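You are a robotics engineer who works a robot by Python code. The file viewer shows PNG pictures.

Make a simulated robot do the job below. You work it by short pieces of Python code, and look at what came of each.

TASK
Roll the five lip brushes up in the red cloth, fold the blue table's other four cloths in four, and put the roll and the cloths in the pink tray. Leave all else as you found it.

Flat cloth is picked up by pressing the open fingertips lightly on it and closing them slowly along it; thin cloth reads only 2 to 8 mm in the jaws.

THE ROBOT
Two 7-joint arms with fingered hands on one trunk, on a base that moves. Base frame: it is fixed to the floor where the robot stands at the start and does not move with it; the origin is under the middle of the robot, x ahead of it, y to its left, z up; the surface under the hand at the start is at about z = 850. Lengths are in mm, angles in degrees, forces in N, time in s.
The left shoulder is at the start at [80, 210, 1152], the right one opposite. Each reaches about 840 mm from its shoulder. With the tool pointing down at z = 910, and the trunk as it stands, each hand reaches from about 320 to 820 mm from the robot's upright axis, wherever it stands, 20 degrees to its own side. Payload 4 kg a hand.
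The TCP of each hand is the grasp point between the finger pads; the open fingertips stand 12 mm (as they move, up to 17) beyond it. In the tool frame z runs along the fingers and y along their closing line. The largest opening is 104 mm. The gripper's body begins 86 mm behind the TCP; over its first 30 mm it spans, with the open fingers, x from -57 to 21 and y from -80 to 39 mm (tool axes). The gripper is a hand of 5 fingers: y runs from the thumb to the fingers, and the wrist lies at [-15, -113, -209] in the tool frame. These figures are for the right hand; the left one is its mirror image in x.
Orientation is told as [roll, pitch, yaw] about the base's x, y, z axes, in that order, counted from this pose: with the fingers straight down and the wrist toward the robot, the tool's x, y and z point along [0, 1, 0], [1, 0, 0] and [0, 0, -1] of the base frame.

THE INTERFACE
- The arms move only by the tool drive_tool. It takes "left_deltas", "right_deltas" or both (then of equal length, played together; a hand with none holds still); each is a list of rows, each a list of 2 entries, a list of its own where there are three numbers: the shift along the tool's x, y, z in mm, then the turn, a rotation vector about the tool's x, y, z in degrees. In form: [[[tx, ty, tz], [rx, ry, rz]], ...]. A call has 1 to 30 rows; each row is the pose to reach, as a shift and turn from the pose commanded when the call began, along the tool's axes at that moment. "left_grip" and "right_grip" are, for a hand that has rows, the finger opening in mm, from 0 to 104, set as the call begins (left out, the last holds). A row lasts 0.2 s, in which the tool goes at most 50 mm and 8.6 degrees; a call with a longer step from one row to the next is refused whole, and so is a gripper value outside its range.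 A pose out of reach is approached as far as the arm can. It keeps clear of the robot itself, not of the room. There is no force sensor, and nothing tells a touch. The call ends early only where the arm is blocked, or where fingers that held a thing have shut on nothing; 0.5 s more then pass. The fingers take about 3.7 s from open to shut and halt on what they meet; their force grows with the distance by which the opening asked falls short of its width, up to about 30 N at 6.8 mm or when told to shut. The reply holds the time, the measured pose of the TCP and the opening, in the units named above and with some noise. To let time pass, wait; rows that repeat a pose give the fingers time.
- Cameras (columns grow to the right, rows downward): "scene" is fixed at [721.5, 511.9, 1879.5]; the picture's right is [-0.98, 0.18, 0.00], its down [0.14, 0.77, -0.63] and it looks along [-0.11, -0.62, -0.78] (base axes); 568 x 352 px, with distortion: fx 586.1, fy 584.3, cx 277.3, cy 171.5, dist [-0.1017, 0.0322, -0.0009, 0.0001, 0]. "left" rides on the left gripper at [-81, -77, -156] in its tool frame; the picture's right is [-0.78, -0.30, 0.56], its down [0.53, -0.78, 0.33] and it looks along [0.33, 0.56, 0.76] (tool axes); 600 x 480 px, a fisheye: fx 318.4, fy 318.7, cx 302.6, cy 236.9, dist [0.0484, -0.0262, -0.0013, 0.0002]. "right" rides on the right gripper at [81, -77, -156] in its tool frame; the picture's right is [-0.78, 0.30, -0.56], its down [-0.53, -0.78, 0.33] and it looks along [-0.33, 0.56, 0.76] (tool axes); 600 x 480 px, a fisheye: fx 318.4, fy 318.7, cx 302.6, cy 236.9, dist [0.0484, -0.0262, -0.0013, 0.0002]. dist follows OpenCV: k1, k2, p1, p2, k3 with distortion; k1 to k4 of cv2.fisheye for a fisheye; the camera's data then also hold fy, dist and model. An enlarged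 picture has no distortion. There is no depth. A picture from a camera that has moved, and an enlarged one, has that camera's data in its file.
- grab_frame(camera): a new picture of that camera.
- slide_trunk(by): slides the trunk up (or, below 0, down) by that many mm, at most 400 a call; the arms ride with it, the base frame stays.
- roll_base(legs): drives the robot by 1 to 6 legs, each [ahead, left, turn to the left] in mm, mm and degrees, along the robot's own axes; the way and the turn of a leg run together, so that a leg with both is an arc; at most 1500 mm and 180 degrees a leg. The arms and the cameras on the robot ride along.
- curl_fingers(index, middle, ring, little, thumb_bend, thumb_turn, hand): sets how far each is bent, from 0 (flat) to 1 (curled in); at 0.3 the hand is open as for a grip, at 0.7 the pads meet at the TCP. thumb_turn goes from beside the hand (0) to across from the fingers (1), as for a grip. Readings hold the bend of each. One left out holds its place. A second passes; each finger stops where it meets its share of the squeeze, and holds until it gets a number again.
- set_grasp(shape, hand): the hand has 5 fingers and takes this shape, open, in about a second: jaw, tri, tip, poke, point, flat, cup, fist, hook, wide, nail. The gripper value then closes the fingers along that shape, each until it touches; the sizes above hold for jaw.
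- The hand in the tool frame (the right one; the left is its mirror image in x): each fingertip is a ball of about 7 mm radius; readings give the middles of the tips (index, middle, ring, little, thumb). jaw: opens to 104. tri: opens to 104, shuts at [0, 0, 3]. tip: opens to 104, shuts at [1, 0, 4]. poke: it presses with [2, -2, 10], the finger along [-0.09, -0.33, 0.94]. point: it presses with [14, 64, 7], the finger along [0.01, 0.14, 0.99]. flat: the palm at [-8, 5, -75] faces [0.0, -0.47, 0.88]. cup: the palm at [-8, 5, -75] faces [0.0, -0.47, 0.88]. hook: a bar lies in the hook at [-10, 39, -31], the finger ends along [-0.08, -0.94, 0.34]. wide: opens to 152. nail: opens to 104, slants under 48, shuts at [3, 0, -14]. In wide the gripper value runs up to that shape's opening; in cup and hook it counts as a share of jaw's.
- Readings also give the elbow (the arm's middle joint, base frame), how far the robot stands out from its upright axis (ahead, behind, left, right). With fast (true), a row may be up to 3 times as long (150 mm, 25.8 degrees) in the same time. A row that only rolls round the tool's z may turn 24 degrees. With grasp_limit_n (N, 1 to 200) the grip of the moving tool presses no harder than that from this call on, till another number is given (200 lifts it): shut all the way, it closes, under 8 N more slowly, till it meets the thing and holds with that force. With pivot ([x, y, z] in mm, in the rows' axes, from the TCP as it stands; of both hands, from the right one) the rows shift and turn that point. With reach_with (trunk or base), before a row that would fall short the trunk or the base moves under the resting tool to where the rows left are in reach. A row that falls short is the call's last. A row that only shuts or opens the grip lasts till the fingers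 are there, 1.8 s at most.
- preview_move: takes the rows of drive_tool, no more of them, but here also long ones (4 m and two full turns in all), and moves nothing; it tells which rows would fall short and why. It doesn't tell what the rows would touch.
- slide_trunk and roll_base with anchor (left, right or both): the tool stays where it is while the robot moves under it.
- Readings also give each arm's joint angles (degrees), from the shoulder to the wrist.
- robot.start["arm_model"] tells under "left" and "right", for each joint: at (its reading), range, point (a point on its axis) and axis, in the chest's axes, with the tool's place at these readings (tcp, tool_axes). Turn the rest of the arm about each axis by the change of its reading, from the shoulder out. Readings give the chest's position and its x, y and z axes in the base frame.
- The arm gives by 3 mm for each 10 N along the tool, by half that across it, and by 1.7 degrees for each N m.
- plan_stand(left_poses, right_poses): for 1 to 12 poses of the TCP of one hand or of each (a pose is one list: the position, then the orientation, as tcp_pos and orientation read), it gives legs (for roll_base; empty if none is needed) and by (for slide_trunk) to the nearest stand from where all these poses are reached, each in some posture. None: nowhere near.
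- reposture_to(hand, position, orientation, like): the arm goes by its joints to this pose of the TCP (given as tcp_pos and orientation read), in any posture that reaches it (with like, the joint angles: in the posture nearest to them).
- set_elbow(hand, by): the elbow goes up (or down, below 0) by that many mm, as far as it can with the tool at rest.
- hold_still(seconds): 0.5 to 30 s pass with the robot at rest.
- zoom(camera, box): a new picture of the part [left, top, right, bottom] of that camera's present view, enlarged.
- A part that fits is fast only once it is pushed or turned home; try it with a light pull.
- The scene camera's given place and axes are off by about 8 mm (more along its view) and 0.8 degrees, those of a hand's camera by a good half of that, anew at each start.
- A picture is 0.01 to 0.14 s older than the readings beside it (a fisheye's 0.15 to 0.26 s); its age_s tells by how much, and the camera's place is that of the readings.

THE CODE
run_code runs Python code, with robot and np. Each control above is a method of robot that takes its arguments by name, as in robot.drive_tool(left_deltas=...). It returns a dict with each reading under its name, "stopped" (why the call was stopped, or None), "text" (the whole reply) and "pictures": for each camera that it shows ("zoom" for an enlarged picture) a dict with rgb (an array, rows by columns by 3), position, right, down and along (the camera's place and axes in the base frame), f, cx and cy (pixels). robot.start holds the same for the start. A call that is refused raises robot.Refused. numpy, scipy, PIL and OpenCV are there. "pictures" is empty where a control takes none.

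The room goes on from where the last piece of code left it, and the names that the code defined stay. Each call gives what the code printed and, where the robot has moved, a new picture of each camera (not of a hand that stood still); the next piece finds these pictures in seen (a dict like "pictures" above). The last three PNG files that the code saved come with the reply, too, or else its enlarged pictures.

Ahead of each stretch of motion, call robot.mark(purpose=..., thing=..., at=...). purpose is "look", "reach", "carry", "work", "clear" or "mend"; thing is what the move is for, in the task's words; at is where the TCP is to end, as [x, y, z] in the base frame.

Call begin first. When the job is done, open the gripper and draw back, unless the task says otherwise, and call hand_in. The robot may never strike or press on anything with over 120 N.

Request:
begin()

```text
The code runs in /workdir/runs/start0.
t: 0.0
left_tcp_pos: [423.8, -62.5, 991.0]
left_orientation: [0.1, 0.0, 0.0]
left_gripper_width: 103.7
left_shape: jaw
left_bend: [0.3, 0.3, 0.3, 0.3, 0.3, 0.97]
left_fingertips: [[-5.5, 58.1, 2.6], [11.5, 58.4, 3.9], [27.6, 60.3, -0.2], [42.4, 56.7, -18.7], [0.1, -59.0, 2.4]]
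left_joint angles: [-82.5, 59.2, 45.9, 102.0, -62.3, -96.9, 4.5]
left_elbow: [99.0, -40.0, 986.0]
right_tcp_pos: [395.0, -433.6, 993.6]
right_orientation: [0.0, 0.1, 0.1]
right_gripper_width: 103.7
right_shape: jaw
right_bend: [0.3, 0.3, 0.3, 0.3, 0.3, 0.97]
right_fingertips: [[6.0, 58.5, 2.3], [-10.9, 58.9, 4.4], [-28.2, 58.8, 0.3], [-43.7, 56.8, -19.6], [0.0, -59.5, 2.3]]
right_joint angles: [88.2, 59.3, -48.6, 109.4, 66.0, -97.9, -0.7]
right_elbow: [73.0, -462.0, 987.0]
trunk travel left (down, up): [-527.0, 313.0]
robot x, y, heading: [-3.1, 0.7, 0.0]
stands out: [500.0, 270.0, 290.0, 530.0]
chest position: [1.8, -2.3, 1151.4]
chest axes: [[1.0, 0.0, -0.0016], [0.0, 1.0, 0.002], [0.0016, -0.002, 1.0]]
at 0 s; pictures: scene, right, left
```

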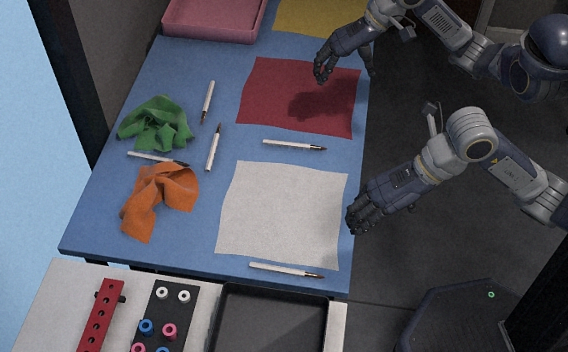

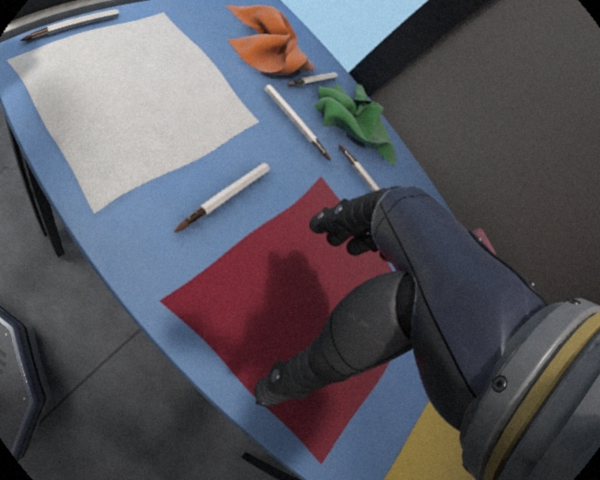

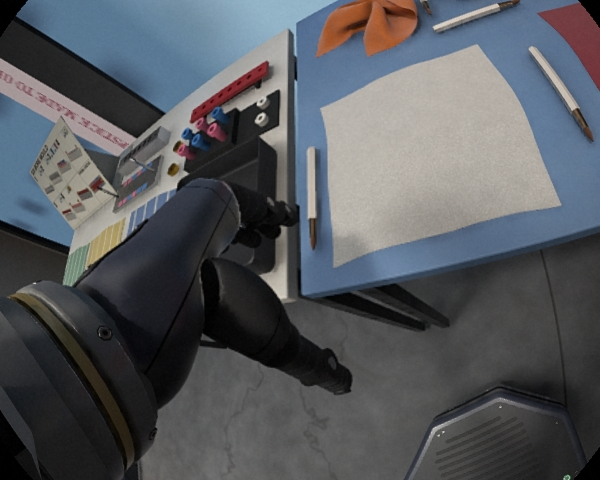

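```python
import json, time, os
print(os.getcwd())
for k,v in robot.start.items():
    if k not in ('pictures','text'): print(k, v)
for c,p in robot.start['pictures'].items():
    print(c, {k:(v if k!='rgb' else v.shape) for k,v in p.items()})
from PIL import Image
r=robot.zoom(camera='scene', box=[40,0,400,300])
p=r['pictures']['zoom']; print({k:(v if k!='rgb' else v.shape) for k,v in p.items()})
```

```text
/workdir/runs/start0
stopped None
t 0.0
left_tcp_pos [423.8, -62.5, 991.0]
left_orientation [0.1, 0.0, 0.0]
left_gripper_width 103.7
left_shape jaw
left_bend [0.3, 0.3, 0.3, 0.3, 0.3, 0.97]
left_fingertips [[-5.5, 58.1, 2.6], [11.5, 58.4, 3.9], [27.6, 60.3, -0.2], [42.4, 56.7, -18.7], [0.1, -59.0, 2.4]]
left_joint angles [-82.5, 59.2, 45.9, 102.0, -62.3, -96.9, 4.5]
left_elbow [99.0, -40.0, 986.0]
right_tcp_pos [395.0, -433.6, 993.6]
right_orientation [0.0, 0.1, 0.1]
right_gripper_width 103.7
right_shape jaw
right_bend [0.3, 0.3, 0.3, 0.3, 0.3, 0.97]
right_fingertips [[6.0, 58.5, 2.3], [-10.9, 58.9, 4.4], [-28.2, 58.8, 0.3], [-43.7, 56.8, -19.6], [0.0, -59.5, 2.3]]
right_joint angles [88.2, 59.3, -48.6, 109.4, 66.0, -97.9, -0.7]
right_elbow [73.0, -462.0, 987.0]
trunk travel left (down, up) [-527.0, 313.0]
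robot x, y, heading [-3.1, 0.7, 0.0]
stands out [500.0, 270.0, 290.0, 530.0]
chest position [1.8, -2.3, 1151.4]
chest axes [[1.0, 0.0, -0.0016], [0.0, 1.0, 0.002], [0.0016, -0.002, 1.0]]
arm_model {'left': {'at': [-82.49, 59.19, 45.86, 102.05, -62.27, -96.87, 4.45], 'range': [[-107.0, 107.0], [-66.0, 124.0], [-147.0, 147.0], [2.0, 147.0], [-164.0, 164.0], [-115.0, 115.0], [-172.0, 172.0]], 'point': [[78.1, 212.5, 69.8], [78.2, 212.3, -0.2], [88.3, 135.6, -46.1], [96.9, -38.3, -165.3], [160.4, -27.7, -91.3], [306.6, -43.0, 50.1], [348.9, -43.2, -5.7]], 'axis': [[-0.0016, 0.002, 1.0], [-0.9914, -0.1306, -0.0013], [-0.113, 0.8526, 0.5103], [-0.6434, -0.4541, 0.6163], [-0.7169, 0.075, -0.6931], [-0.0616, -0.9971, -0.0441], [-0.6038, 0.0021, 0.7971]], 'slides': [False, False, False, False, False, False, False], 'tcp': [420.6, -58.6, -158.8], 'tool_axes': [[-0.0002, 1.0, -0.0027], [1.0, 0.0002, 0.0025], [0.0025, -0.0027, -1.0]]}, 'right': {'at': [88.18, 59.29, -48.64, 109.38, 66.04, -97.88, -0.72], 'range': [[-107.0, 107.0], [-66.0, 124.0], [-147.0, 147.0], [2.0, 147.0], [-164.0, 164.0], [-115.0, 115.0], [-172.0, 172.0]], 'point': [[78.1, -207.5, 70.6], [78.2, -207.7, 0.6], [80.7, -285.1, -45.2], [71.4, -459.6, -163.4], [133.8, -442.1, -89.8], [278.1, -443.9, 54.4], [320.3, -444.1, -1.5]], 'axis': [[0.0016, -0.002, -1.0], [-0.9995, -0.0318, -0.0015], [0.0281, -0.8604, -0.5089], [-0.6493, -0.4028, 0.6451], [0.7076, -0.009, 0.7066], [-0.0089, -1.0, -0.0038], [0.6029, -0.0023, -0.7978]], 'slides': [False, False, False, False, False, False, False], 'tcp': [391.9, -429.6, -154.8], 'tool_axes': [[-0.0011, 1.0, -0.0037], [1.0, 0.0011, 0.0014], [0.0014, -0.0037, -1.0]]}}
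scene {'position': array([ 721.5,  511.9, 1879.5]), 'right': array([-0.9835,  0.1809,  0.    ]), 'down': array([ 0.1407,  0.7651, -0.6283]), 'along': array([-0.1136, -0.6179, -0.778 ]), 'f': 586.1, 'cx': 277.3, 'cy': 171.5, 'fy': 584.3, 'dist': array([-1.017e-01,  3.220e-02, -9.000e-04,  1.000e-04,  0.000e+00]), 'model': 'radial', 'age_s': 0.12, 'rgb': (352, 568, 3)}
right {'position': array([ 317.4, -352.6, 1148.9]), 'right': array([ 0.2982, -0.7766,  0.5549]), 'down': array([-0.7765, -0.5355, -0.332 ]), 'along': array([ 0.555 , -0.332 , -0.7628]), 'f': 318.4, 'cx': 302.6, 'cy': 236.9, 'fy': 318.7, 'dist': array([ 0.0484, -0.0262, -0.0013,  0.0002]), 'model': 'fisheye', 'age_s': 0.232, 'rgb': (480, 600, 3)}
left {'position': array([ 346.9, -143.9, 1146.6]), 'right': array([-0.2959, -0.7748, -0.5587]), 'down': array([-0.7774,  0.5352, -0.3304]), 'along': array([ 0.555 ,  0.3365, -0.7607]), 'f': 318.4, 'cx': 302.6, 'cy': 236.9, 'fy': 318.7, 'dist': array([ 0.0484, -0.0262, -0.0013,  0.0002]), 'model': 'fisheye', 'age_s': 0.221, 'rgb': (480, 600, 3)}
{'position': array([ 721.5,  511.9, 1879.5]), 'right': array([-0.9835,  0.1809,  0.    ]), 'down': array([ 0.1407,  0.7651, -0.6283]), 'along': array([-0.1136, -0.6179, -0.778 ]), 'f': 668.0, 'cx': 347.5, 'cy': 200.6, 'age_s': 0.12, 'rgb': (351, 568, 3)}
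at 0 s; pictures: 002_zoom.png
```

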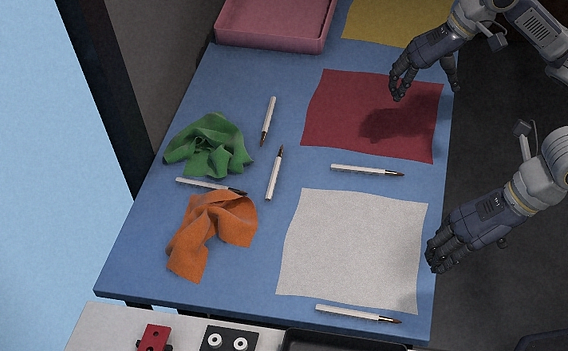

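```python
import cv2
from scipy.spatial.transform import Rotation as Rot
def cam_R(p): return np.array([p['right'],p['down'],p['along']])
def pix2ray(p,uv):
    uv=np.array(uv,float).reshape(-1,1,2)
    K=np.array([[p['f'],0,p['cx']],[0,p.get('fy',p['f']),p['cy']],[0,0,1]])
    m=p.get('model')
    if m=='fisheye': n=cv2.fisheye.undistortPoints(uv,K,np.array(p['dist'],float)[:4])
    elif m=='radial': n=cv2.undistortPointsIter(uv,K,np.array(p['dist'],float),None,None,(3,50,1e-9))
    else: n=cv2.undistortPoints(uv,K,None)
    n=n.reshape(-1,2); d=np.c_[n,np.ones(len(n))]@cam_R(p)
    return d/np.linalg.norm(d,axis=1,keepdims=True)
def pix2z(p,uv,z=850):
    d=pix2ray(p,uv); o=np.array(p['position'],float)
    return o+d*((z-o[2])/d[:,2])[:,None]
def proj(p,P):
    P=np.array(P,float).reshape(-1,3); c=(P-np.array(p['position']))@cam_R(p).T
    K=np.array([[p['f'],0,p['cx']],[0,p.get('fy',p['f']),p['cy']],[0,0,1]])
    m=p.get('model')
    if m=='fisheye':
        r=np.hypot(c[:,0],c[:,1]); th=np.arctan2(r,c[:,2]); k=p['dist']
        td=th*(1+k[0]*th**2+k[1]*th**4+k[2]*th**6+k[3]*th**8); s=td/np.maximum(r,1e-9)
        return np.c_[K[0,0]*c[:,0]*s+K[0,2],K[1,1]*c[:,1]*s+K[1,2]]
    x=c[:,0]/c[:,2]; y=c[:,1]/c[:,2]
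    if m=='radial':
        k1,k2,p1,p2,k3=p['dist']; r2=x*x+y*y; f=1+k1*r2+k2*r2**2+k3*r2**3
        x,y=x*f+2*p1*x*y+p2*(r2+2*x*x), y*f+p1*(r2+2*y*y)+2*p2*x*y
    return np.c_[K[0,0]*x+K[0,2],K[1,1]*y+K[1,2]]
def save(img,name,s=1):
    if s!=1: img=cv2.resize(img,None,fx=s,fy=s,interpolation=cv2.INTER_CUBIC)
    Image.fromarray(img).save(name)
def ortho(p,x0,x1,y0,y1,z=850,s=1.0,grid=50):
    # picture: up = +x, left = +y
    W=int((y1-y0)*s); H=int((x1-x0)*s)
    u,v=np.meshgrid(np.arange(W),np.arange(H))
    P=np.stack([x1-v/s,y1-u/s,np.full(u.shape,z,float)],-1).reshape(-1,3)
    uv=proj(p,P).astype(np.float32)
    c=(P-np.array(p['position']))@np.array(p['along']); uv[c<=1]=-10
    im=cv2.remap(np.ascontiguousarray(p['rgb']),uv[:,0].reshape(H,W),uv[:,1].reshape(H,W),cv2.INTER_CUBIC)
    if grid: im=drawgrid(im,x0,x1,y0,y1,s,grid)
    return im
def drawgrid(im,x0,x1,y0,y1,s,grid):
    H,W=im.shape[:2]; ov=im.copy()
    for x in range(int(np.ceil(x0/grid))*grid,int(x1)+1,grid):
        v=int(round((x1-x)*s)); cv2.line(ov,(0,v),(W,v),(255,255,0),1)
    for y in range(int(np.ceil(y0/grid))*grid,int(y1)+1,grid):
        u=int(round((y1-y)*s)); cv2.line(ov,(u,0),(u,H),(255,255,0),1)
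    im=cv2.addWeighted(im,0.75,ov,0.25,0)
    for x in range(int(np.ceil(x0/grid))*grid,int(x1)+1,grid):
        v=int(round((x1-x)*s)); cv2.putText(im,str(x),(1,v-2),0,0.38,(255,255,255),1,cv2.LINE_AA)
    for y in range(int(np.ceil(y0/grid))*grid,int(y1)+1,grid):
        u=int(round((y1-y)*s)); cv2.putText(im,str(y),(u+2,H-4),0,0.36,(255,255,255),1,cv2.LINE_AA)
    return im
S0=robot.start['pictures']
save(ortho(S0['scene'],300,1200,-1100,400,s=0.8,grid=100),'o_scene.png')
save(ortho(S0['right'],300,1200,-1100,400,s=0.8,grid=100),'o_right.png')
save(ortho(S0['left'],300,1200,-1100,400,s=0.8,grid=100),'o_left.png')
```

```text
at 0 s; pictures: o_scene.png, o_right.png, o_left.png
```

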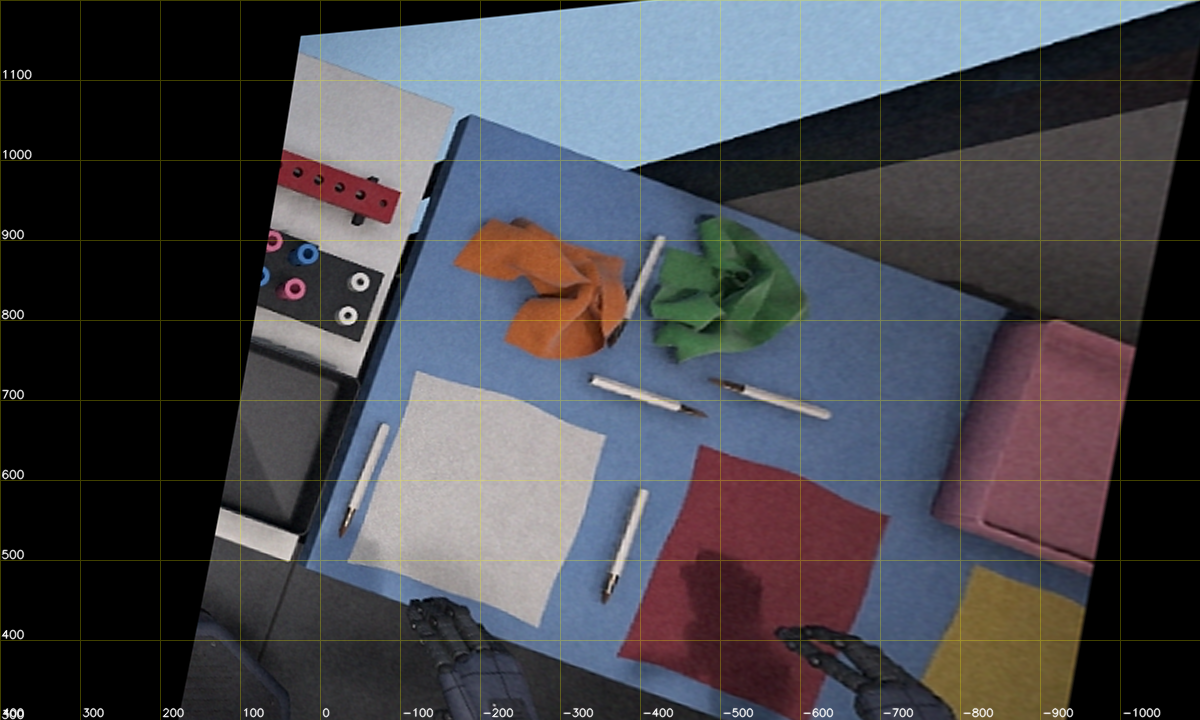

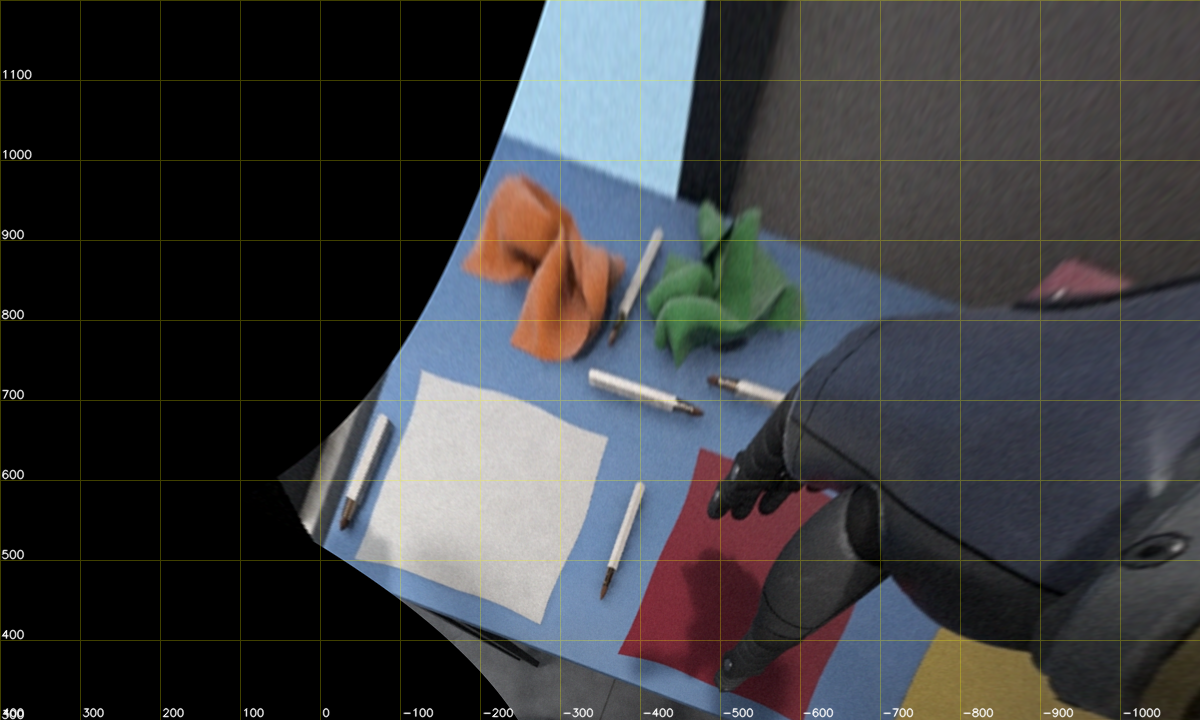

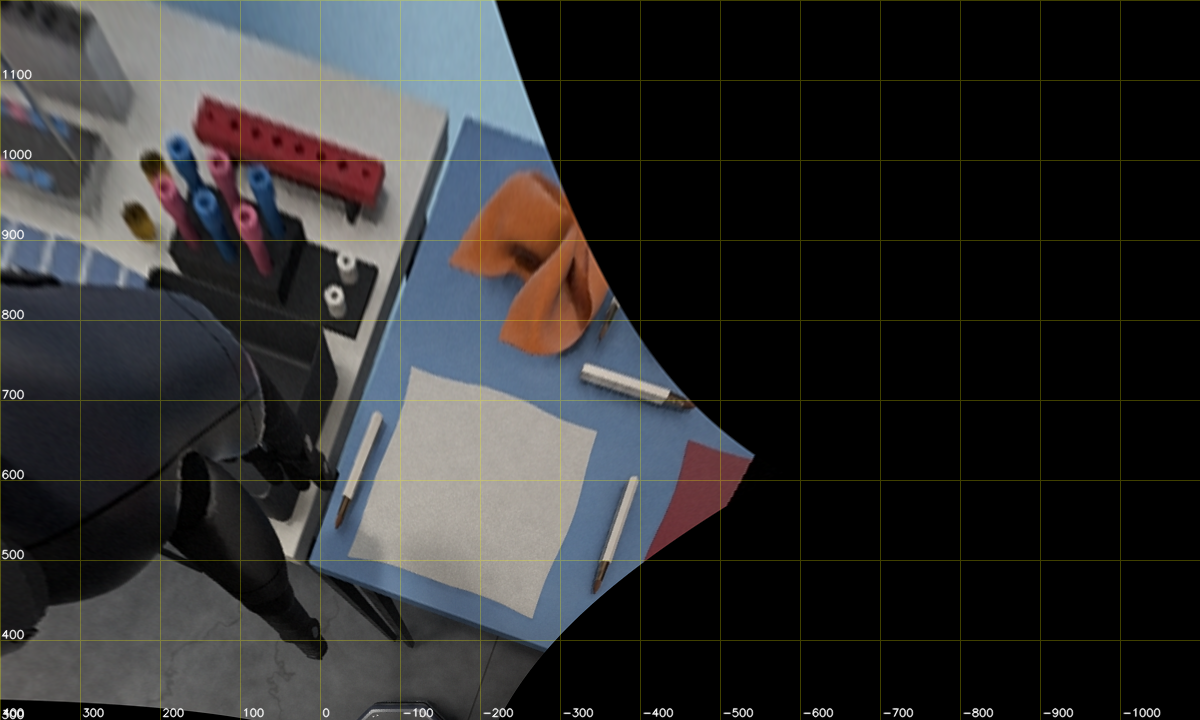

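```python
Z={}
for n,b in dict(green=[105,80,225,170],orange=[105,150,225,250],tray=[150,0,400,90]).items():
    Z[n]=robot.zoom(camera='scene',box=b)['pictures']['zoom']; save(Z[n]['rgb'],f'z_{n}.png',1.8)
```

```text
at 0 s; pictures: z_green.png, z_orange.png, z_tray.png
```

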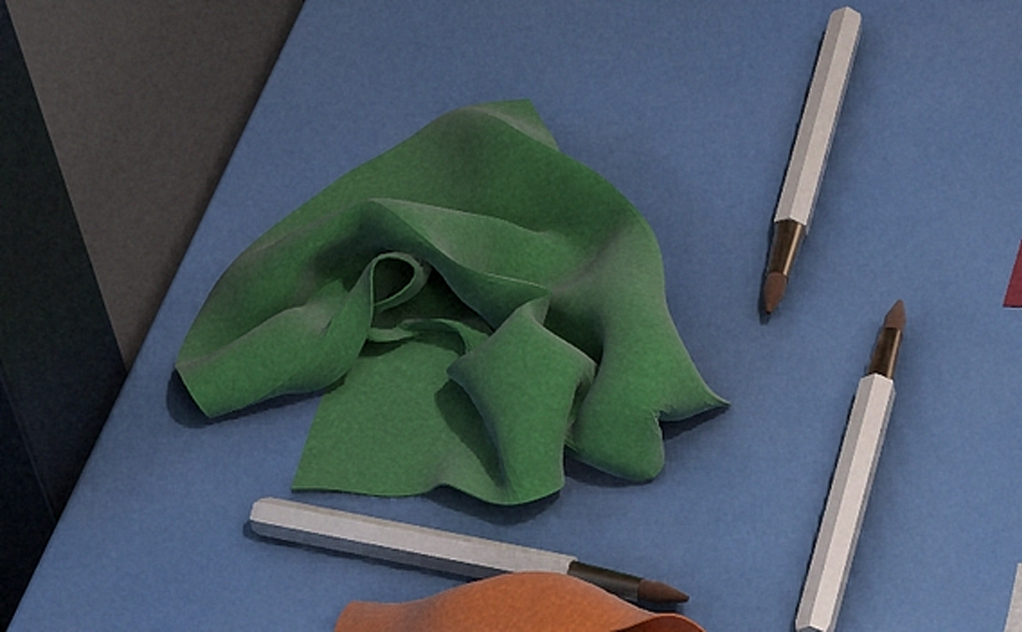

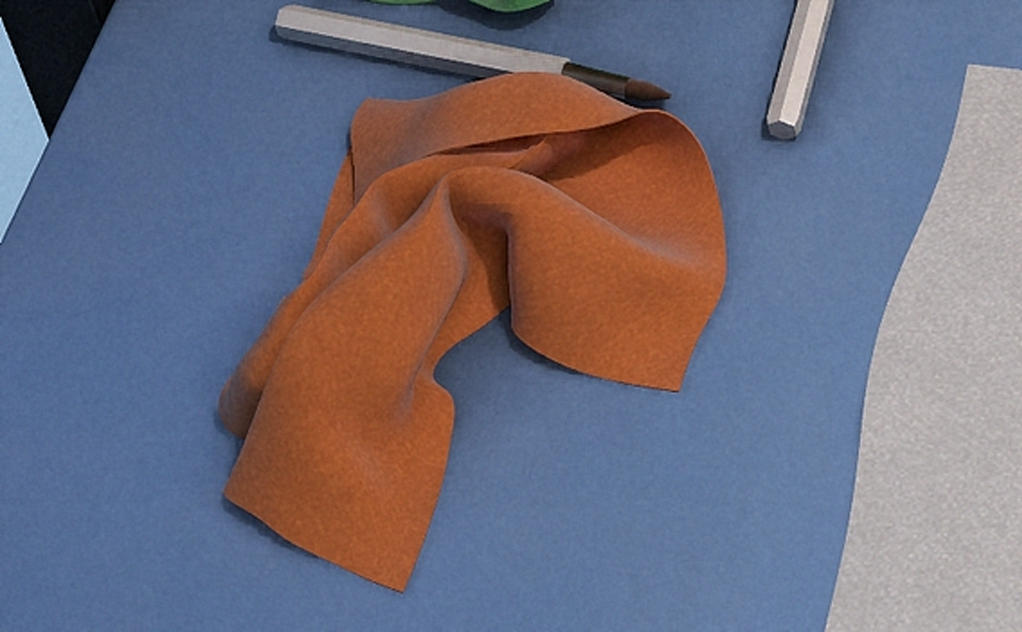

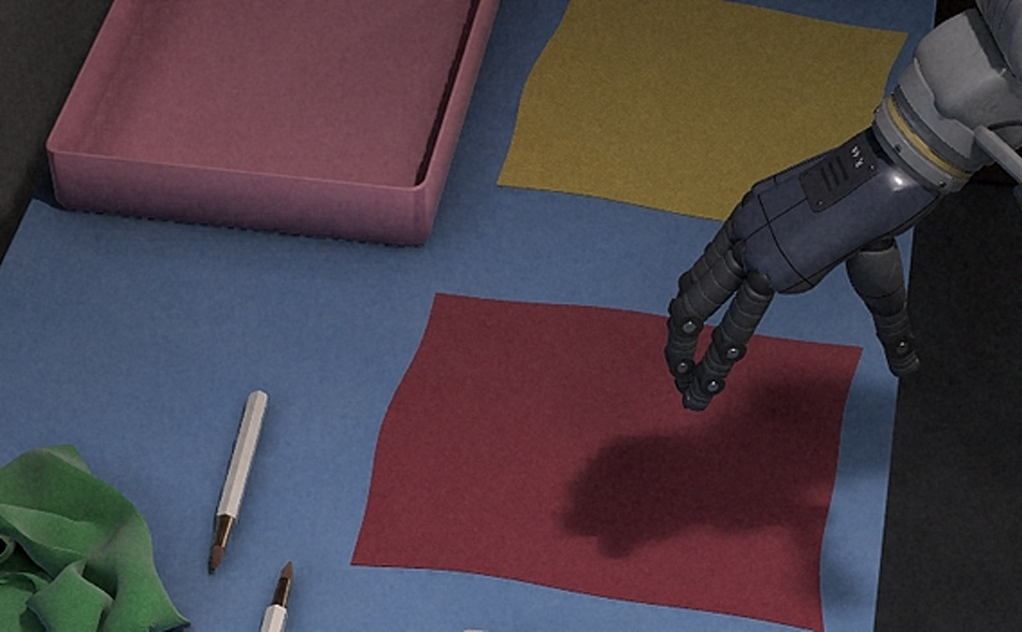

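```python
def zoom_at(cam,P,half,ref=None):
    # enlarged picture of the box that holds points P (base) with a margin in px
    p=ref if ref is not None else robot.grab_frame(camera=cam)['pictures'][cam]
    uv=proj(p,P); H,W=p['rgb'].shape[:2]
    b=[max(0,uv[:,0].min()-half),max(0,uv[:,1].min()-half),min(W,uv[:,0].max()+half),min(H,uv[:,1].max()+half)]
    return robot.zoom(camera=cam,box=[int(round(x)) for x in b])['pictures']['zoom']
def cmask(im,col):
    im=cv2.GaussianBlur(im,(0,0),1.0).astype(float); r,g,b=im[...,0],im[...,1],im[...,2]; s=r+g+b+1
    if col=='white': return ((b-r)/s<0.06)&(s>200)
    if col=='red': return (r-b)/s>0.03
    if col=='yellow': return ((r+g)/2-b)/s>0.03
def corner_in(p,P,col,rad=22,z=850):
    s=4; x0,x1,y0,y1=P[0]-50,P[0]+50,P[1]-50,P[1]+50
    im=ortho(p,x0,x1,y0,y1,z=z,s=s,grid=0); m=cmask(im,col).astype(np.uint8)
    return im,m
C0={'w_nl':(500,-40),'w_nr':(420,-272),'w_fr':(657,-355),'w_fl':(738,-120),'r_nl':(382,-373),'r_fl':(643,-472),'r_fr':(556,-710),'r_nr':(290,-608),'y_fl':(493,-820)}
vis={'scene':list(C0),'right':['w_nl','w_nr','w_fr','w_fl','r_nl','r_fl','r_nr'],'left':['w_nl','w_nr','w_fr','w_fl','r_fl']}
ZP={}
for cam in vis:
    for n in vis[cam]:
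        ZP[cam,n]=zoom_at(cam,[[*C0[n],850]],{'scene':30,'right':40,'left':40}[cam],ref=S0[cam])
rows=[]
for cam in vis:
    row=[]
    for n in C0:
        if (cam,n) in ZP:
            P=C0[n]; im=ortho(ZP[cam,n],P[0]-30,P[0]+30,P[1]-30,P[1]+30,s=3,grid=10)
        else: im=np.zeros((180,180,3),np.uint8)
        row.append(im)
    rows.append(np.hstack(row))
save(np.vstack(rows),'corners.png')
print({k:(v if k!='rgb' else v.shape) for k,v in ZP['right','w_nl'].items()})
```

```text
{'position': array([ 317.4, -352.6, 1148.9]), 'right': array([ 0.2982, -0.7766,  0.5549]), 'down': array([-0.7765, -0.5355, -0.332 ]), 'along': array([ 0.555 , -0.332 , -0.7628]), 'f': 385.6, 'cx': 826.7, 'cy': 826.7, 'age_s': 0.232, 'rgb': (600, 600, 3)}
at 0 s; pictures: corners.png
```

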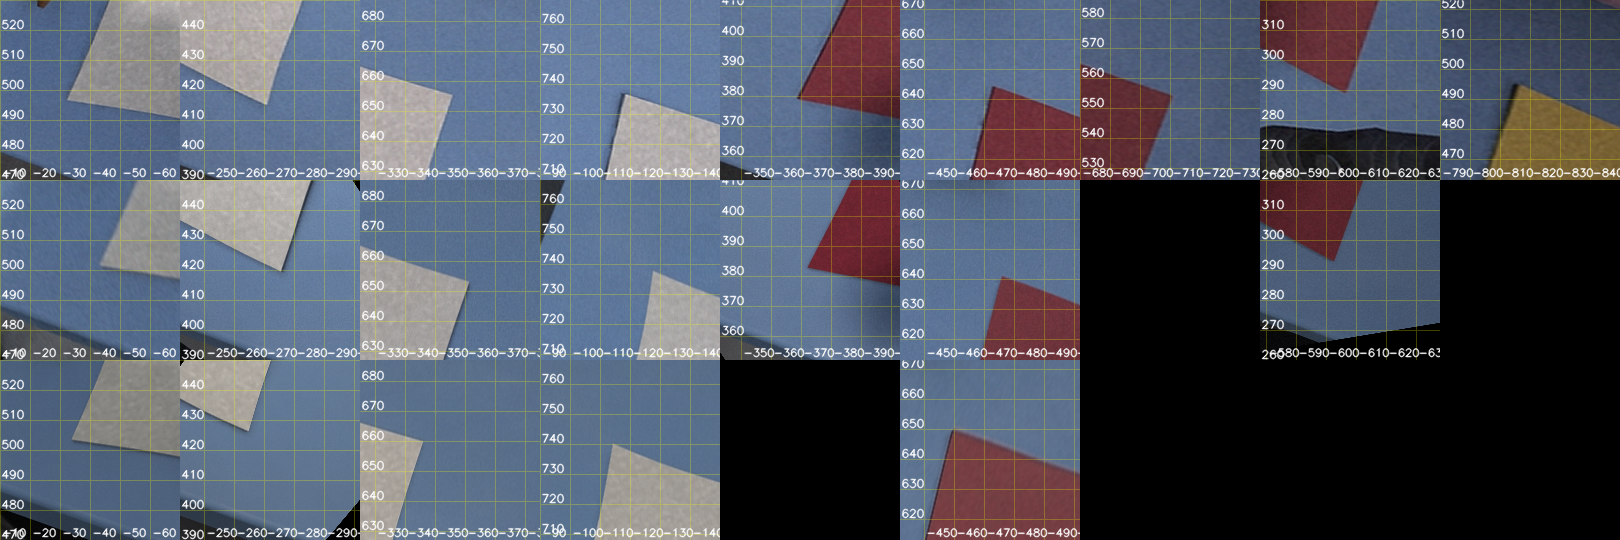

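```python
from scipy.optimize import least_squares
names=list(C0)
pk={'scene':dict(w_nl=(67,99),w_nr=(266,105),w_fr=(452,95),w_fl=(624,94),r_nl=(797,98),r_fl=(993,86),r_fr=(1172,95),r_nr=(1346,93),y_fl=(1517,84)),
'right':dict(w_nl=(100,264),w_nr=(281,271),w_fr=(469,282),w_fl=(653,271),r_nl=(807,267),r_fl=(1002,276),r_nr=(1334,261)),
'left':dict(w_nl=(72,439),w_nr=(249,431),w_fr=(423,441),w_fl=(613,444),r_fl=(953,429))}
OBS=[]  # (cam, position, R, ray in cam frame, point name)
def addobs(cam,p,P,name):
    d=np.array(P,float)-p['position']; d=cam_R(p)@d; OBS.append((cam,np.array(p['position'],float),cam_R(p),d/np.linalg.norm(d),name))
for ri,cam in enumerate(['scene','right','left']):
    for n,(px,py) in pk[cam].items():
        c=names.index(n); P=[C0[n][0]+30-(py-180*ri)/3,C0[n][1]+30-(px-180*c)/3,850]
        addobs(cam,ZP[cam,n],P,n)
CAL={c:np.zeros(6) for c in ['scene','right','left']}
def solve(zprior=(852,8),free=()):
    global CAL,PTS,ZT
    pn=sorted({o[4] for o in OBS}); cams=['scene','right','left']
    P0=[]
    for n in pn:
        o=[o for o in OBS if o[4]==n][0]; d=o[2].T@o[3]; P0+=list((o[1]+d*(851-o[1][2])/d[2]))
    x0=np.r_[np.zeros(18),851,P0]
    def res(x):
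        r=[]
        for i,c in enumerate(cams):
            s=np.array([5,5,8,.5,.5,.5]) if c=='scene' else np.array([3,3,4,.3,.3,.3])
            r+=list(x[6*i:6*i+6]/s)
        r.append((x[18]-zprior[0])/zprior[1])
        for j,n in enumerate(pn): r.append((x[19+3*j+2]-x[18])/(50 if (n in free or n.startswith('f_')) else 0.3))
        for cam,pos,R,d,n in OBS:
            k=x[6*cams.index(cam):][:6]; j=pn.index(n); P=x[19+3*j:22+3*j]
            c=R@(P-pos)-k[:3]; c=Rot.from_rotvec(np.radians(k[3:])).as_matrix().T@c
            L=np.linalg.norm(c); r+=list((c/L-d)*L/0.6)
        return np.array(r)
    s=least_squares(res,x0); x=s.x
    CAL={c:x[6*i:6*i+6] for i,c in enumerate(cams)}; ZT=x[18]; PTS={n:x[19+3*j:22+3*j] for j,n in enumerate(pn)}
    cov=np.linalg.inv(s.jac.T@s.jac); sd=np.sqrt(np.diag(cov))
    for i,c in enumerate(cams): print(c,CAL[c].round(2),sd[6*i:6*i+6].round(2))
    print('z',ZT.round(2),sd[18].round(2),'cost',s.cost,'n',len(OBS))
solve()
def fix(p,cam):
    k=CAL[cam]; R=cam_R(p); q=dict(p); q['position']=np.array(p['position'])+R.T@k[:3]
    R2=Rot.from_rotvec(np.radians(k[3:])).as_matrix().T@R; q['right'],q['down'],q['along']=R2; return q
for n in PTS: print(n,PTS[n].round(1))
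```

```text
scene [-4.91  1.1   3.62 -0.09 -0.1  -0.02] [3.9  3.99 7.19 0.16 0.17 0.19]
right [-0.68 -2.11 -0.19  0.22 -0.01 -0.55] [2.38 2.36 2.59 0.17 0.17 0.16]
left [ 1.19  1.23 -5.77  0.09  0.42  0.27] [2.26 2.21 2.54 0.2  0.2  0.18]
z 843.75 3.24 cost 8.394550374620264 n 21
r_fl [ 651.5 -475.3  843.7]
r_fr [ 561.9 -712.8  843.7]
r_nl [ 386.1 -371.2  843.7]
r_nr [ 296.2 -608.9  843.7]
w_fl [ 743.9 -119.6  843.9]
w_fr [ 662.3 -357.8  843.7]
w_nl [503.4 -35.  843.6]
w_nr [ 422.1 -272.7  843.8]
y_fl [ 502.7 -817.7  843.7]
at 0 s; pictures: none, as the robot has not moved
```

```python
TH=-20.0
RT=Rot.from_euler('z',TH,degrees=True).as_matrix()
def T2B(p): return np.array(p,float)@RT.T
def B2T(p): return np.array(p,float)@RT
def orthoT(p,u0,u1,v0,v1,z=None,s=1.0,grid=50,mask=False):
    z=ZT if z is None else z
    W=int((v1-v0)*s); H=int((u1-u0)*s)
    a,b=np.meshgrid(np.arange(W),np.arange(H))
    P=T2B(np.stack([u1-b/s,v1-a/s,np.full(a.shape,z,float)],-1).reshape(-1,3))
    uv=proj(p,P).astype(np.float32)
    c=(P-np.array(p['position']))@np.array(p['along']); uv[c<=1]=-10
    im=cv2.remap(np.ascontiguousarray(p['rgb']),uv[:,0].reshape(H,W),uv[:,1].reshape(H,W),cv2.INTER_CUBIC)
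    if mask:
        h,w=p['rgb'].shape[:2]; return im,((uv[:,0]>4)&(uv[:,0]<w-5)&(uv[:,1]>4)&(uv[:,1]<h-5)).reshape(H,W)&(im.max(-1)>0)
    if grid: im=drawgrid(im,u0,u1,v0,v1,s,grid)
    return im
SC=S0['scene']
def topview(u0,u1,v0,v1,s=1.5,grid=50,z=None,tile=300,name='top.png',gain=1.25):
    z=ZT if z is None else z
    out=None
    nu=int(np.ceil((u1-u0)/tile)); nv=int(np.ceil((v1-v0)/tile))
    us=np.linspace(u0,u1,nu+1); vs=np.linspace(v0,v1,nv+1)
    out=np.zeros((int((u1-u0)*s),int((v1-v0)*s),3),np.uint8)
    for i in range(nu):
        for j in range(nv):
            P=T2B([[a,b,z] for a in us[i:i+2] for b in vs[j:j+2]])
            try: p=fix(zoom_at('scene',P,6,ref=fix(SC,'scene')),'scene')
            except Exception as e: continue
            im,m=orthoT(p,u0,u1,v0,v1,z=z,s=s,mask=True); out[m]=im[m]
    out=np.clip(out.astype(float)*gain,0,255).astype(np.uint8)
    raw=out.copy()
    if grid: out=drawgrid(out,u0,u1,v0,v1,s,grid)
    if name: save(out,name)
    return raw
_=topview(430,1100,-800,230,s=1.5)
```

```text
at 0 s; pictures: top.png
```

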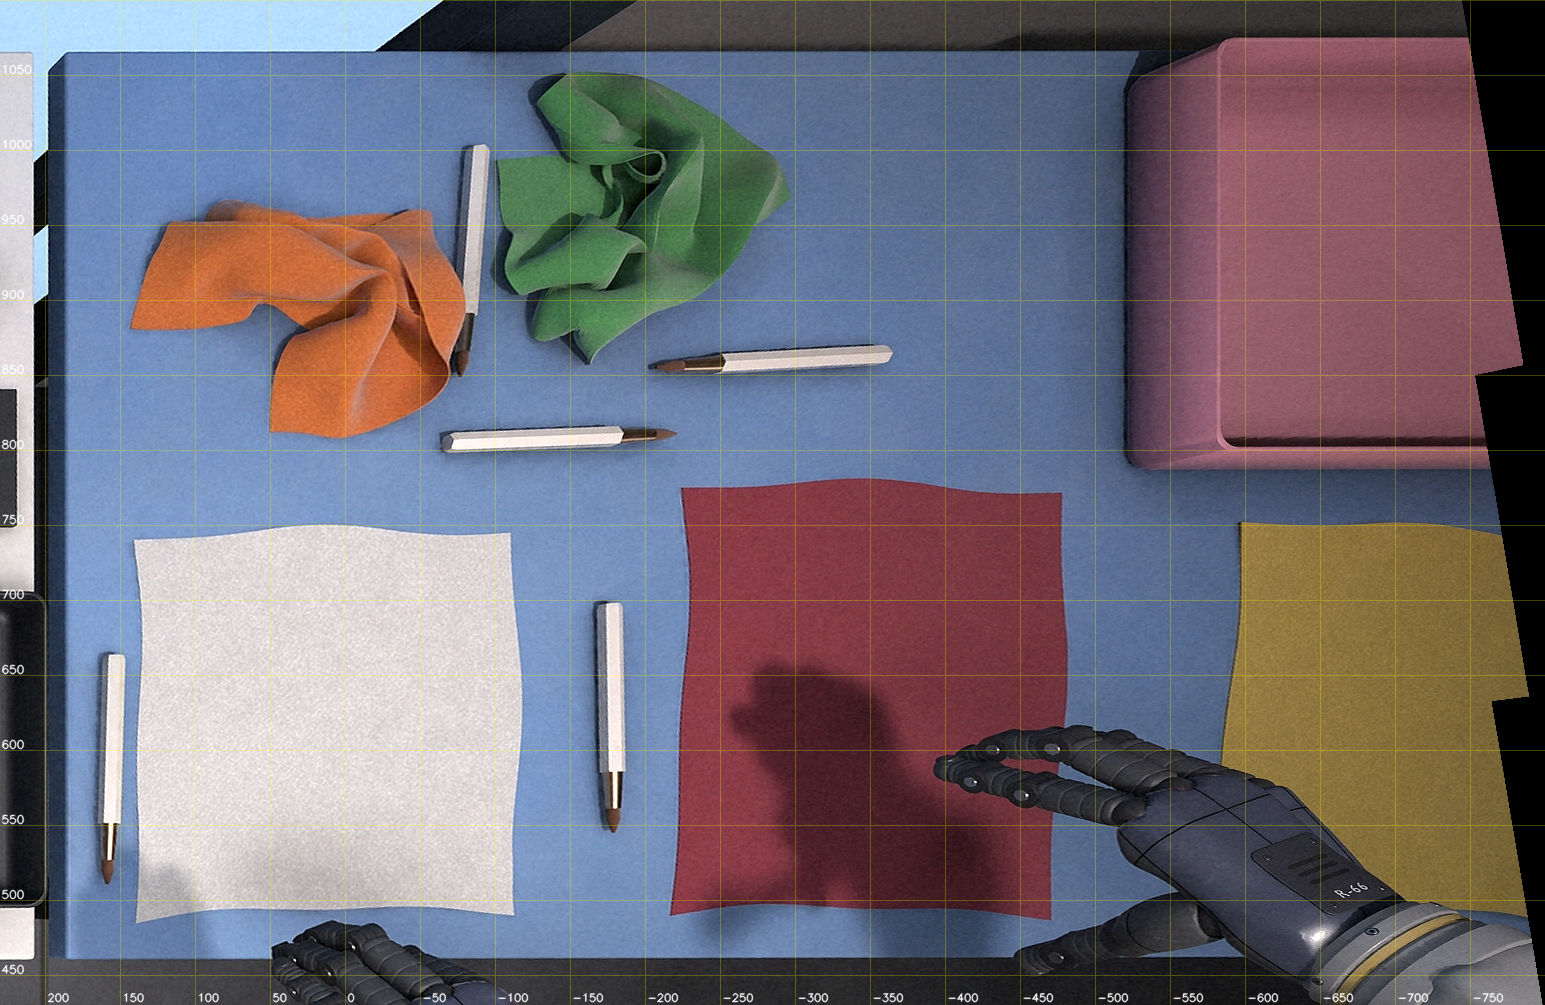

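```python
AM=robot.start['arm_model']
R0=np.array([[0,1,0],[1,0,0],[0,0,-1.]]).T
def ori2R(o): return Rot.from_euler('xyz',o,degrees=True).as_matrix()@R0
def R2ori(R): return Rot.from_matrix(R@R0.T).as_euler('xyz',degrees=True)
def rx(a): return Rot.from_euler('x',a,degrees=True).as_matrix()
def ry(a): return Rot.from_euler('y',a,degrees=True).as_matrix()
def rz(a): return Rot.from_euler('z',a,degrees=True).as_matrix()
def rodr(k,a):
    K=np.array([[0,-k[2],k[1]],[k[2],0,-k[0]],[-k[1],k[0],0]]); return np.eye(3)+np.sin(a)*K+(1-np.cos(a))*K@K
for h in AM:
    m=AM[h]; m['ax']=np.array(m['axis'])/np.linalg.norm(m['axis'],axis=1,keepdims=True); m['pt']=np.array(m['point']); m['rg']=np.array(m['range'])
    m['R']=Rot.from_matrix(np.array(m['tool_axes']).T).as_matrix()
def fk(h,q):
    m=AM[h]; R=np.eye(3); t=np.zeros(3); pts=[]; axs=[]
    for i in range(7):
        pts.append(R@m['pt'][i]+t); axs.append(R@m['ax'][i])
        Ri=rodr(m['ax'][i],np.radians(q[i]-m['at'][i])); t=t+R@(m['pt'][i]-Ri@m['pt'][i]); R=R@Ri
    return R@np.array(m['tcp'])+t,R@m['R'],np.array(pts),np.array(axs)
def ik(h,p,R,q0=None,it=150):
    m=AM[h]; q=np.array(m['at'] if q0 is None else q0,float); lo,hi=m['rg'][:,0]+2,m['rg'][:,1]-2; mid=(lo+hi)/2
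    for k in range(it):
        P,Rc,pts,axs=fk(h,q); e=np.r_[p-P,200*Rot.from_matrix(R@Rc.T).as_rotvec()]
        if np.linalg.norm(e)<0.3 and k>15: break
        J=np.vstack([np.cross(axs,P-pts).T,200*axs.T])
        w=np.ones(7)
        for _ in range(2):
            Jw=J*w; Jp=Jw.T@np.linalg.inv(Jw@Jw.T+100*np.eye(6)); dq=w*(Jp@e)
            w=np.where(((q<=lo+1e-6)&(dq<0))|((q>=hi-1e-6)&(dq>0)),0,w)
        g=-((q-mid)/(hi-lo)*2)**5*0.1*(k<it-30); dq=dq+w*((np.eye(7)-Jp@Jw)@g)
        dq=np.degrees(dq); dq*=min(1,10/max(np.abs(dq).max(),1e-9)); q=np.clip(q+dq,lo,hi)
    P,Rc,pts,axs=fk(h,q); e=np.r_[p-P,200*Rot.from_matrix(R@Rc.T).as_rotvec()]
    return q,np.linalg.norm(e),pts
def RY(yaw=0,pitch=0,roll=0):
    # table axes; pitch>0: wrist goes forward over the top (tips point back); roll>0: wrist goes to the hand's right
    return rz(yaw)@ry(pitch)@rx(roll)@R0
def reach(h,stand,p,R,zc=1151,q0=None):
    q,e,pts=ik(h,np.array(p,float)-np.array([stand[0]+4,stand[1],zc]),R,q0); return q,e,pts+np.array([stand[0]+4,stand[1],zc])
for st in [(130,-150),(180,-150),(130,-250),(180,-250)]:
    print('stand',st)
    for h,p,R,n in [('left',(600,155,856),RY(-90),'B1'),('right',(600,155,856),RY(90),'B1'),('left',(640,-175,856),RY(-90),'B2'),('right',(640,-175,856),RY(90),'B2'),('left',(807,-130,856),RY(0),'B3'),('right',(807,-130,856),RY(0),'B3'),('right',(860,-300,856),RY(0),'B4'),('left',(940,-85,856),RY(-90),'B5'),('right',(940,-85,856),RY(90),'B5'),('left',(560,-345,856),RY(0),'put'),('right',(560,-345,856),RY(0),'put')]:
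        q,e,pts=reach(h,st,p,R); print('  ',n,h,round(e,1),q.round(0),pts[3].round(0))
```

```text
stand (130, -150)
   B1 left 0.1 [  -9.   83.   99.   72.  -70. -113. -152.] [ 504.   -5. 1120.]
   B1 right 0.3 [-33.  74. -60.  28.  79. -59. -40.] [ 462. -218. 1060.]
   B2 left 0.0 [ -44.   55.   53.   70.   -5. -107.  -87.] [ 375. -115.  970.]
   B2 right 0.0 [ 25.  61. -67.  74.  84. -77. -52.] [ 437. -485.  998.]
   B3 left 0.0 [-42.  63.  54.  53. -48. -62.   1.] [ 399. -125. 1007.]
   B3 right 0.0 [ -2.  69. -64.  47.  31. -67.  49.] [ 490. -365. 1037.]
   B4 right 0.0 [ 14.  69. -60.  43.  39. -59.  26.] [ 476. -444. 1036.]
   B5 left 98.7 [ -5.  81.  51.   4. -12. -63. -96.] [ 504.   21. 1090.]
   B5 right 111.4 [-12.  80. -44.   4.  81. -53. -86.] [ 502. -311. 1084.]
   put left 0.0 [-84.  51.  45.  71. -58. -79.  37.] [ 222. -164.  953.]
   put right 0.0 [ 70.  34. -85. 123.  19. -89.  31.] [ 252. -523.  903.]
stand (180, -150)
   B1 left 0.1 [ -12.   86.  103.   84.  -77. -112. -163.] [ 552.  -17. 1134.]
   B1 right 0.0 [-28.  70. -64.  45.  73. -59. -26.] [ 517. -242. 1041.]
   B2 left 0.0 [ -52.   49.   55.   84.   -2. -112.  -84.] [ 385. -119.  945.]
   B2 right 0.0 [ 32.  56. -71.  87.  80. -77. -45.] [ 462. -503.  981.]
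   B3 left 0.0 [-51.  58.  56.  68. -45. -67.  -2.] [ 406. -140.  981.]
   B3 right 0.0 [  3.  64. -67.  64.  27. -75.  55.] [ 528. -391. 1016.]
   B4 right 0.0 [ 23.  64. -63.  62.  35. -66.  33.] [ 499. -477. 1010.]
   B5 left 65.5 [ -5.  81.  50.   4. -12. -70. -95.] [ 554.   22. 1090.]
   B5 right 78.0 [-12.  80. -43.   4.  80. -59. -84.] [ 551. -308. 1086.]
   put left 0.0 [-90.  47.  42.  78. -57. -85.  41.] [ 247. -146.  935.]
   put right 0.1 [  86.   31. -100.  133.   15.  -90.   30.] [ 253. -515.  895.]
stand (130, -250)
   B1 left 0.1 [  10.   84.  100.   55.  -75. -112. -154.] [ 510.   -7. 1125.]
   B1 right 34.1 [-50.  80. -48.   4.  74. -48. -48.] [ 412. -242. 1085.]
   B2 left 0.0 [ -40.   67.   78.   75.  -31. -112. -113.] [ 409. -231. 1030.]
   B2 right 0.0 [  9.  63. -66.  66.  81. -71. -44.] [ 470. -519. 1009.]
   B3 left 0.0 [-35.  61.  58.  62. -40. -65. -15.] [ 413. -201.  998.]
   B3 right 0.0 [-23.  76. -62.  23.  32. -61.  51.] [ 485. -362. 1070.]
   B4 right 0.0 [  1.  72. -61.  35.  36. -59.  35.] [ 495. -479. 1050.]
   B5 left 99.3 [   3.   81.   50.    4.  -12.  -68. -102.] [ 507.  -38. 1091.]
   B5 right 132.5 [-20.  79. -45.   4.  82. -45. -81.] [ 492. -373. 1082.]
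   put left 0.0 [-86.  40.  50.  93. -50. -83.  24.] [ 210. -223.  914.]
   put right 0.0 [ 42.  40. -83. 119.  13. -96.  53.] [ 340. -600.  920.]
stand (180, -250)
   B1 left 0.1 [   7.   86.  103.   68.  -82. -112. -165.] [ 562.  -19. 1135.]
   B1 right 13.2 [-53.  80. -48.   4.  72. -51. -43.] [ 449. -231. 1087.]
   B2 left 0.0 [ -49.   73.   90.   88.  -43. -112. -124.] [ 436. -267. 1064.]
   B2 right 0.0 [ 14.  59. -69.  79.  76. -71. -36.] [ 504. -538.  992.]
   B3 left 0.0 [-44.  56.  61.  76. -37. -70. -19.] [ 426. -218.  974.]
   B3 right 0.0 [-15.  70. -65.  45.  28. -72.  60.] [ 537. -401. 1043.]
   B4 right 0.0 [  9.  66. -64.  56.  32. -68.  43.] [ 528. -517. 1024.]
   B5 left 66.5 [   4.   81.   49.    4.  -12.  -75. -101.] [ 557.  -34. 1092.]
   B5 right 99.1 [-20.  80. -44.   4.  81. -50. -79.] [ 541. -369. 1083.]
   put left 0.0 [-92.  34.  46. 100. -49. -90.  30.] [ 242. -192.  893.]
   put right 0.0 [  49.   31.  -91.  128.    4. -101.   51.] [ 349. -588.  895.]
at 0 s; pictures: none, as the robot has not moved
```

```python
p=robot.zoom(camera='scene',box=[330,0,568,352])['pictures']['zoom']; save(np.clip(p['rgb']*1.6,0,255).astype(np.uint8),'a.png',2)
a=orthoT(fix(S0['right'],'right'),-300,900,-1300,500,z=0,s=0.6,grid=100); b=orthoT(fix(S0['left'],'left'),-300,900,-1300,500,z=0,s=0.6,grid=100)
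save(np.clip(a*1.4,0,255).astype(np.uint8),'b.png'); save(np.clip(b*1.4,0,255).astype(np.uint8),'c.png')
```

```text
at 0 s; pictures: a.png, b.png, c.png
```

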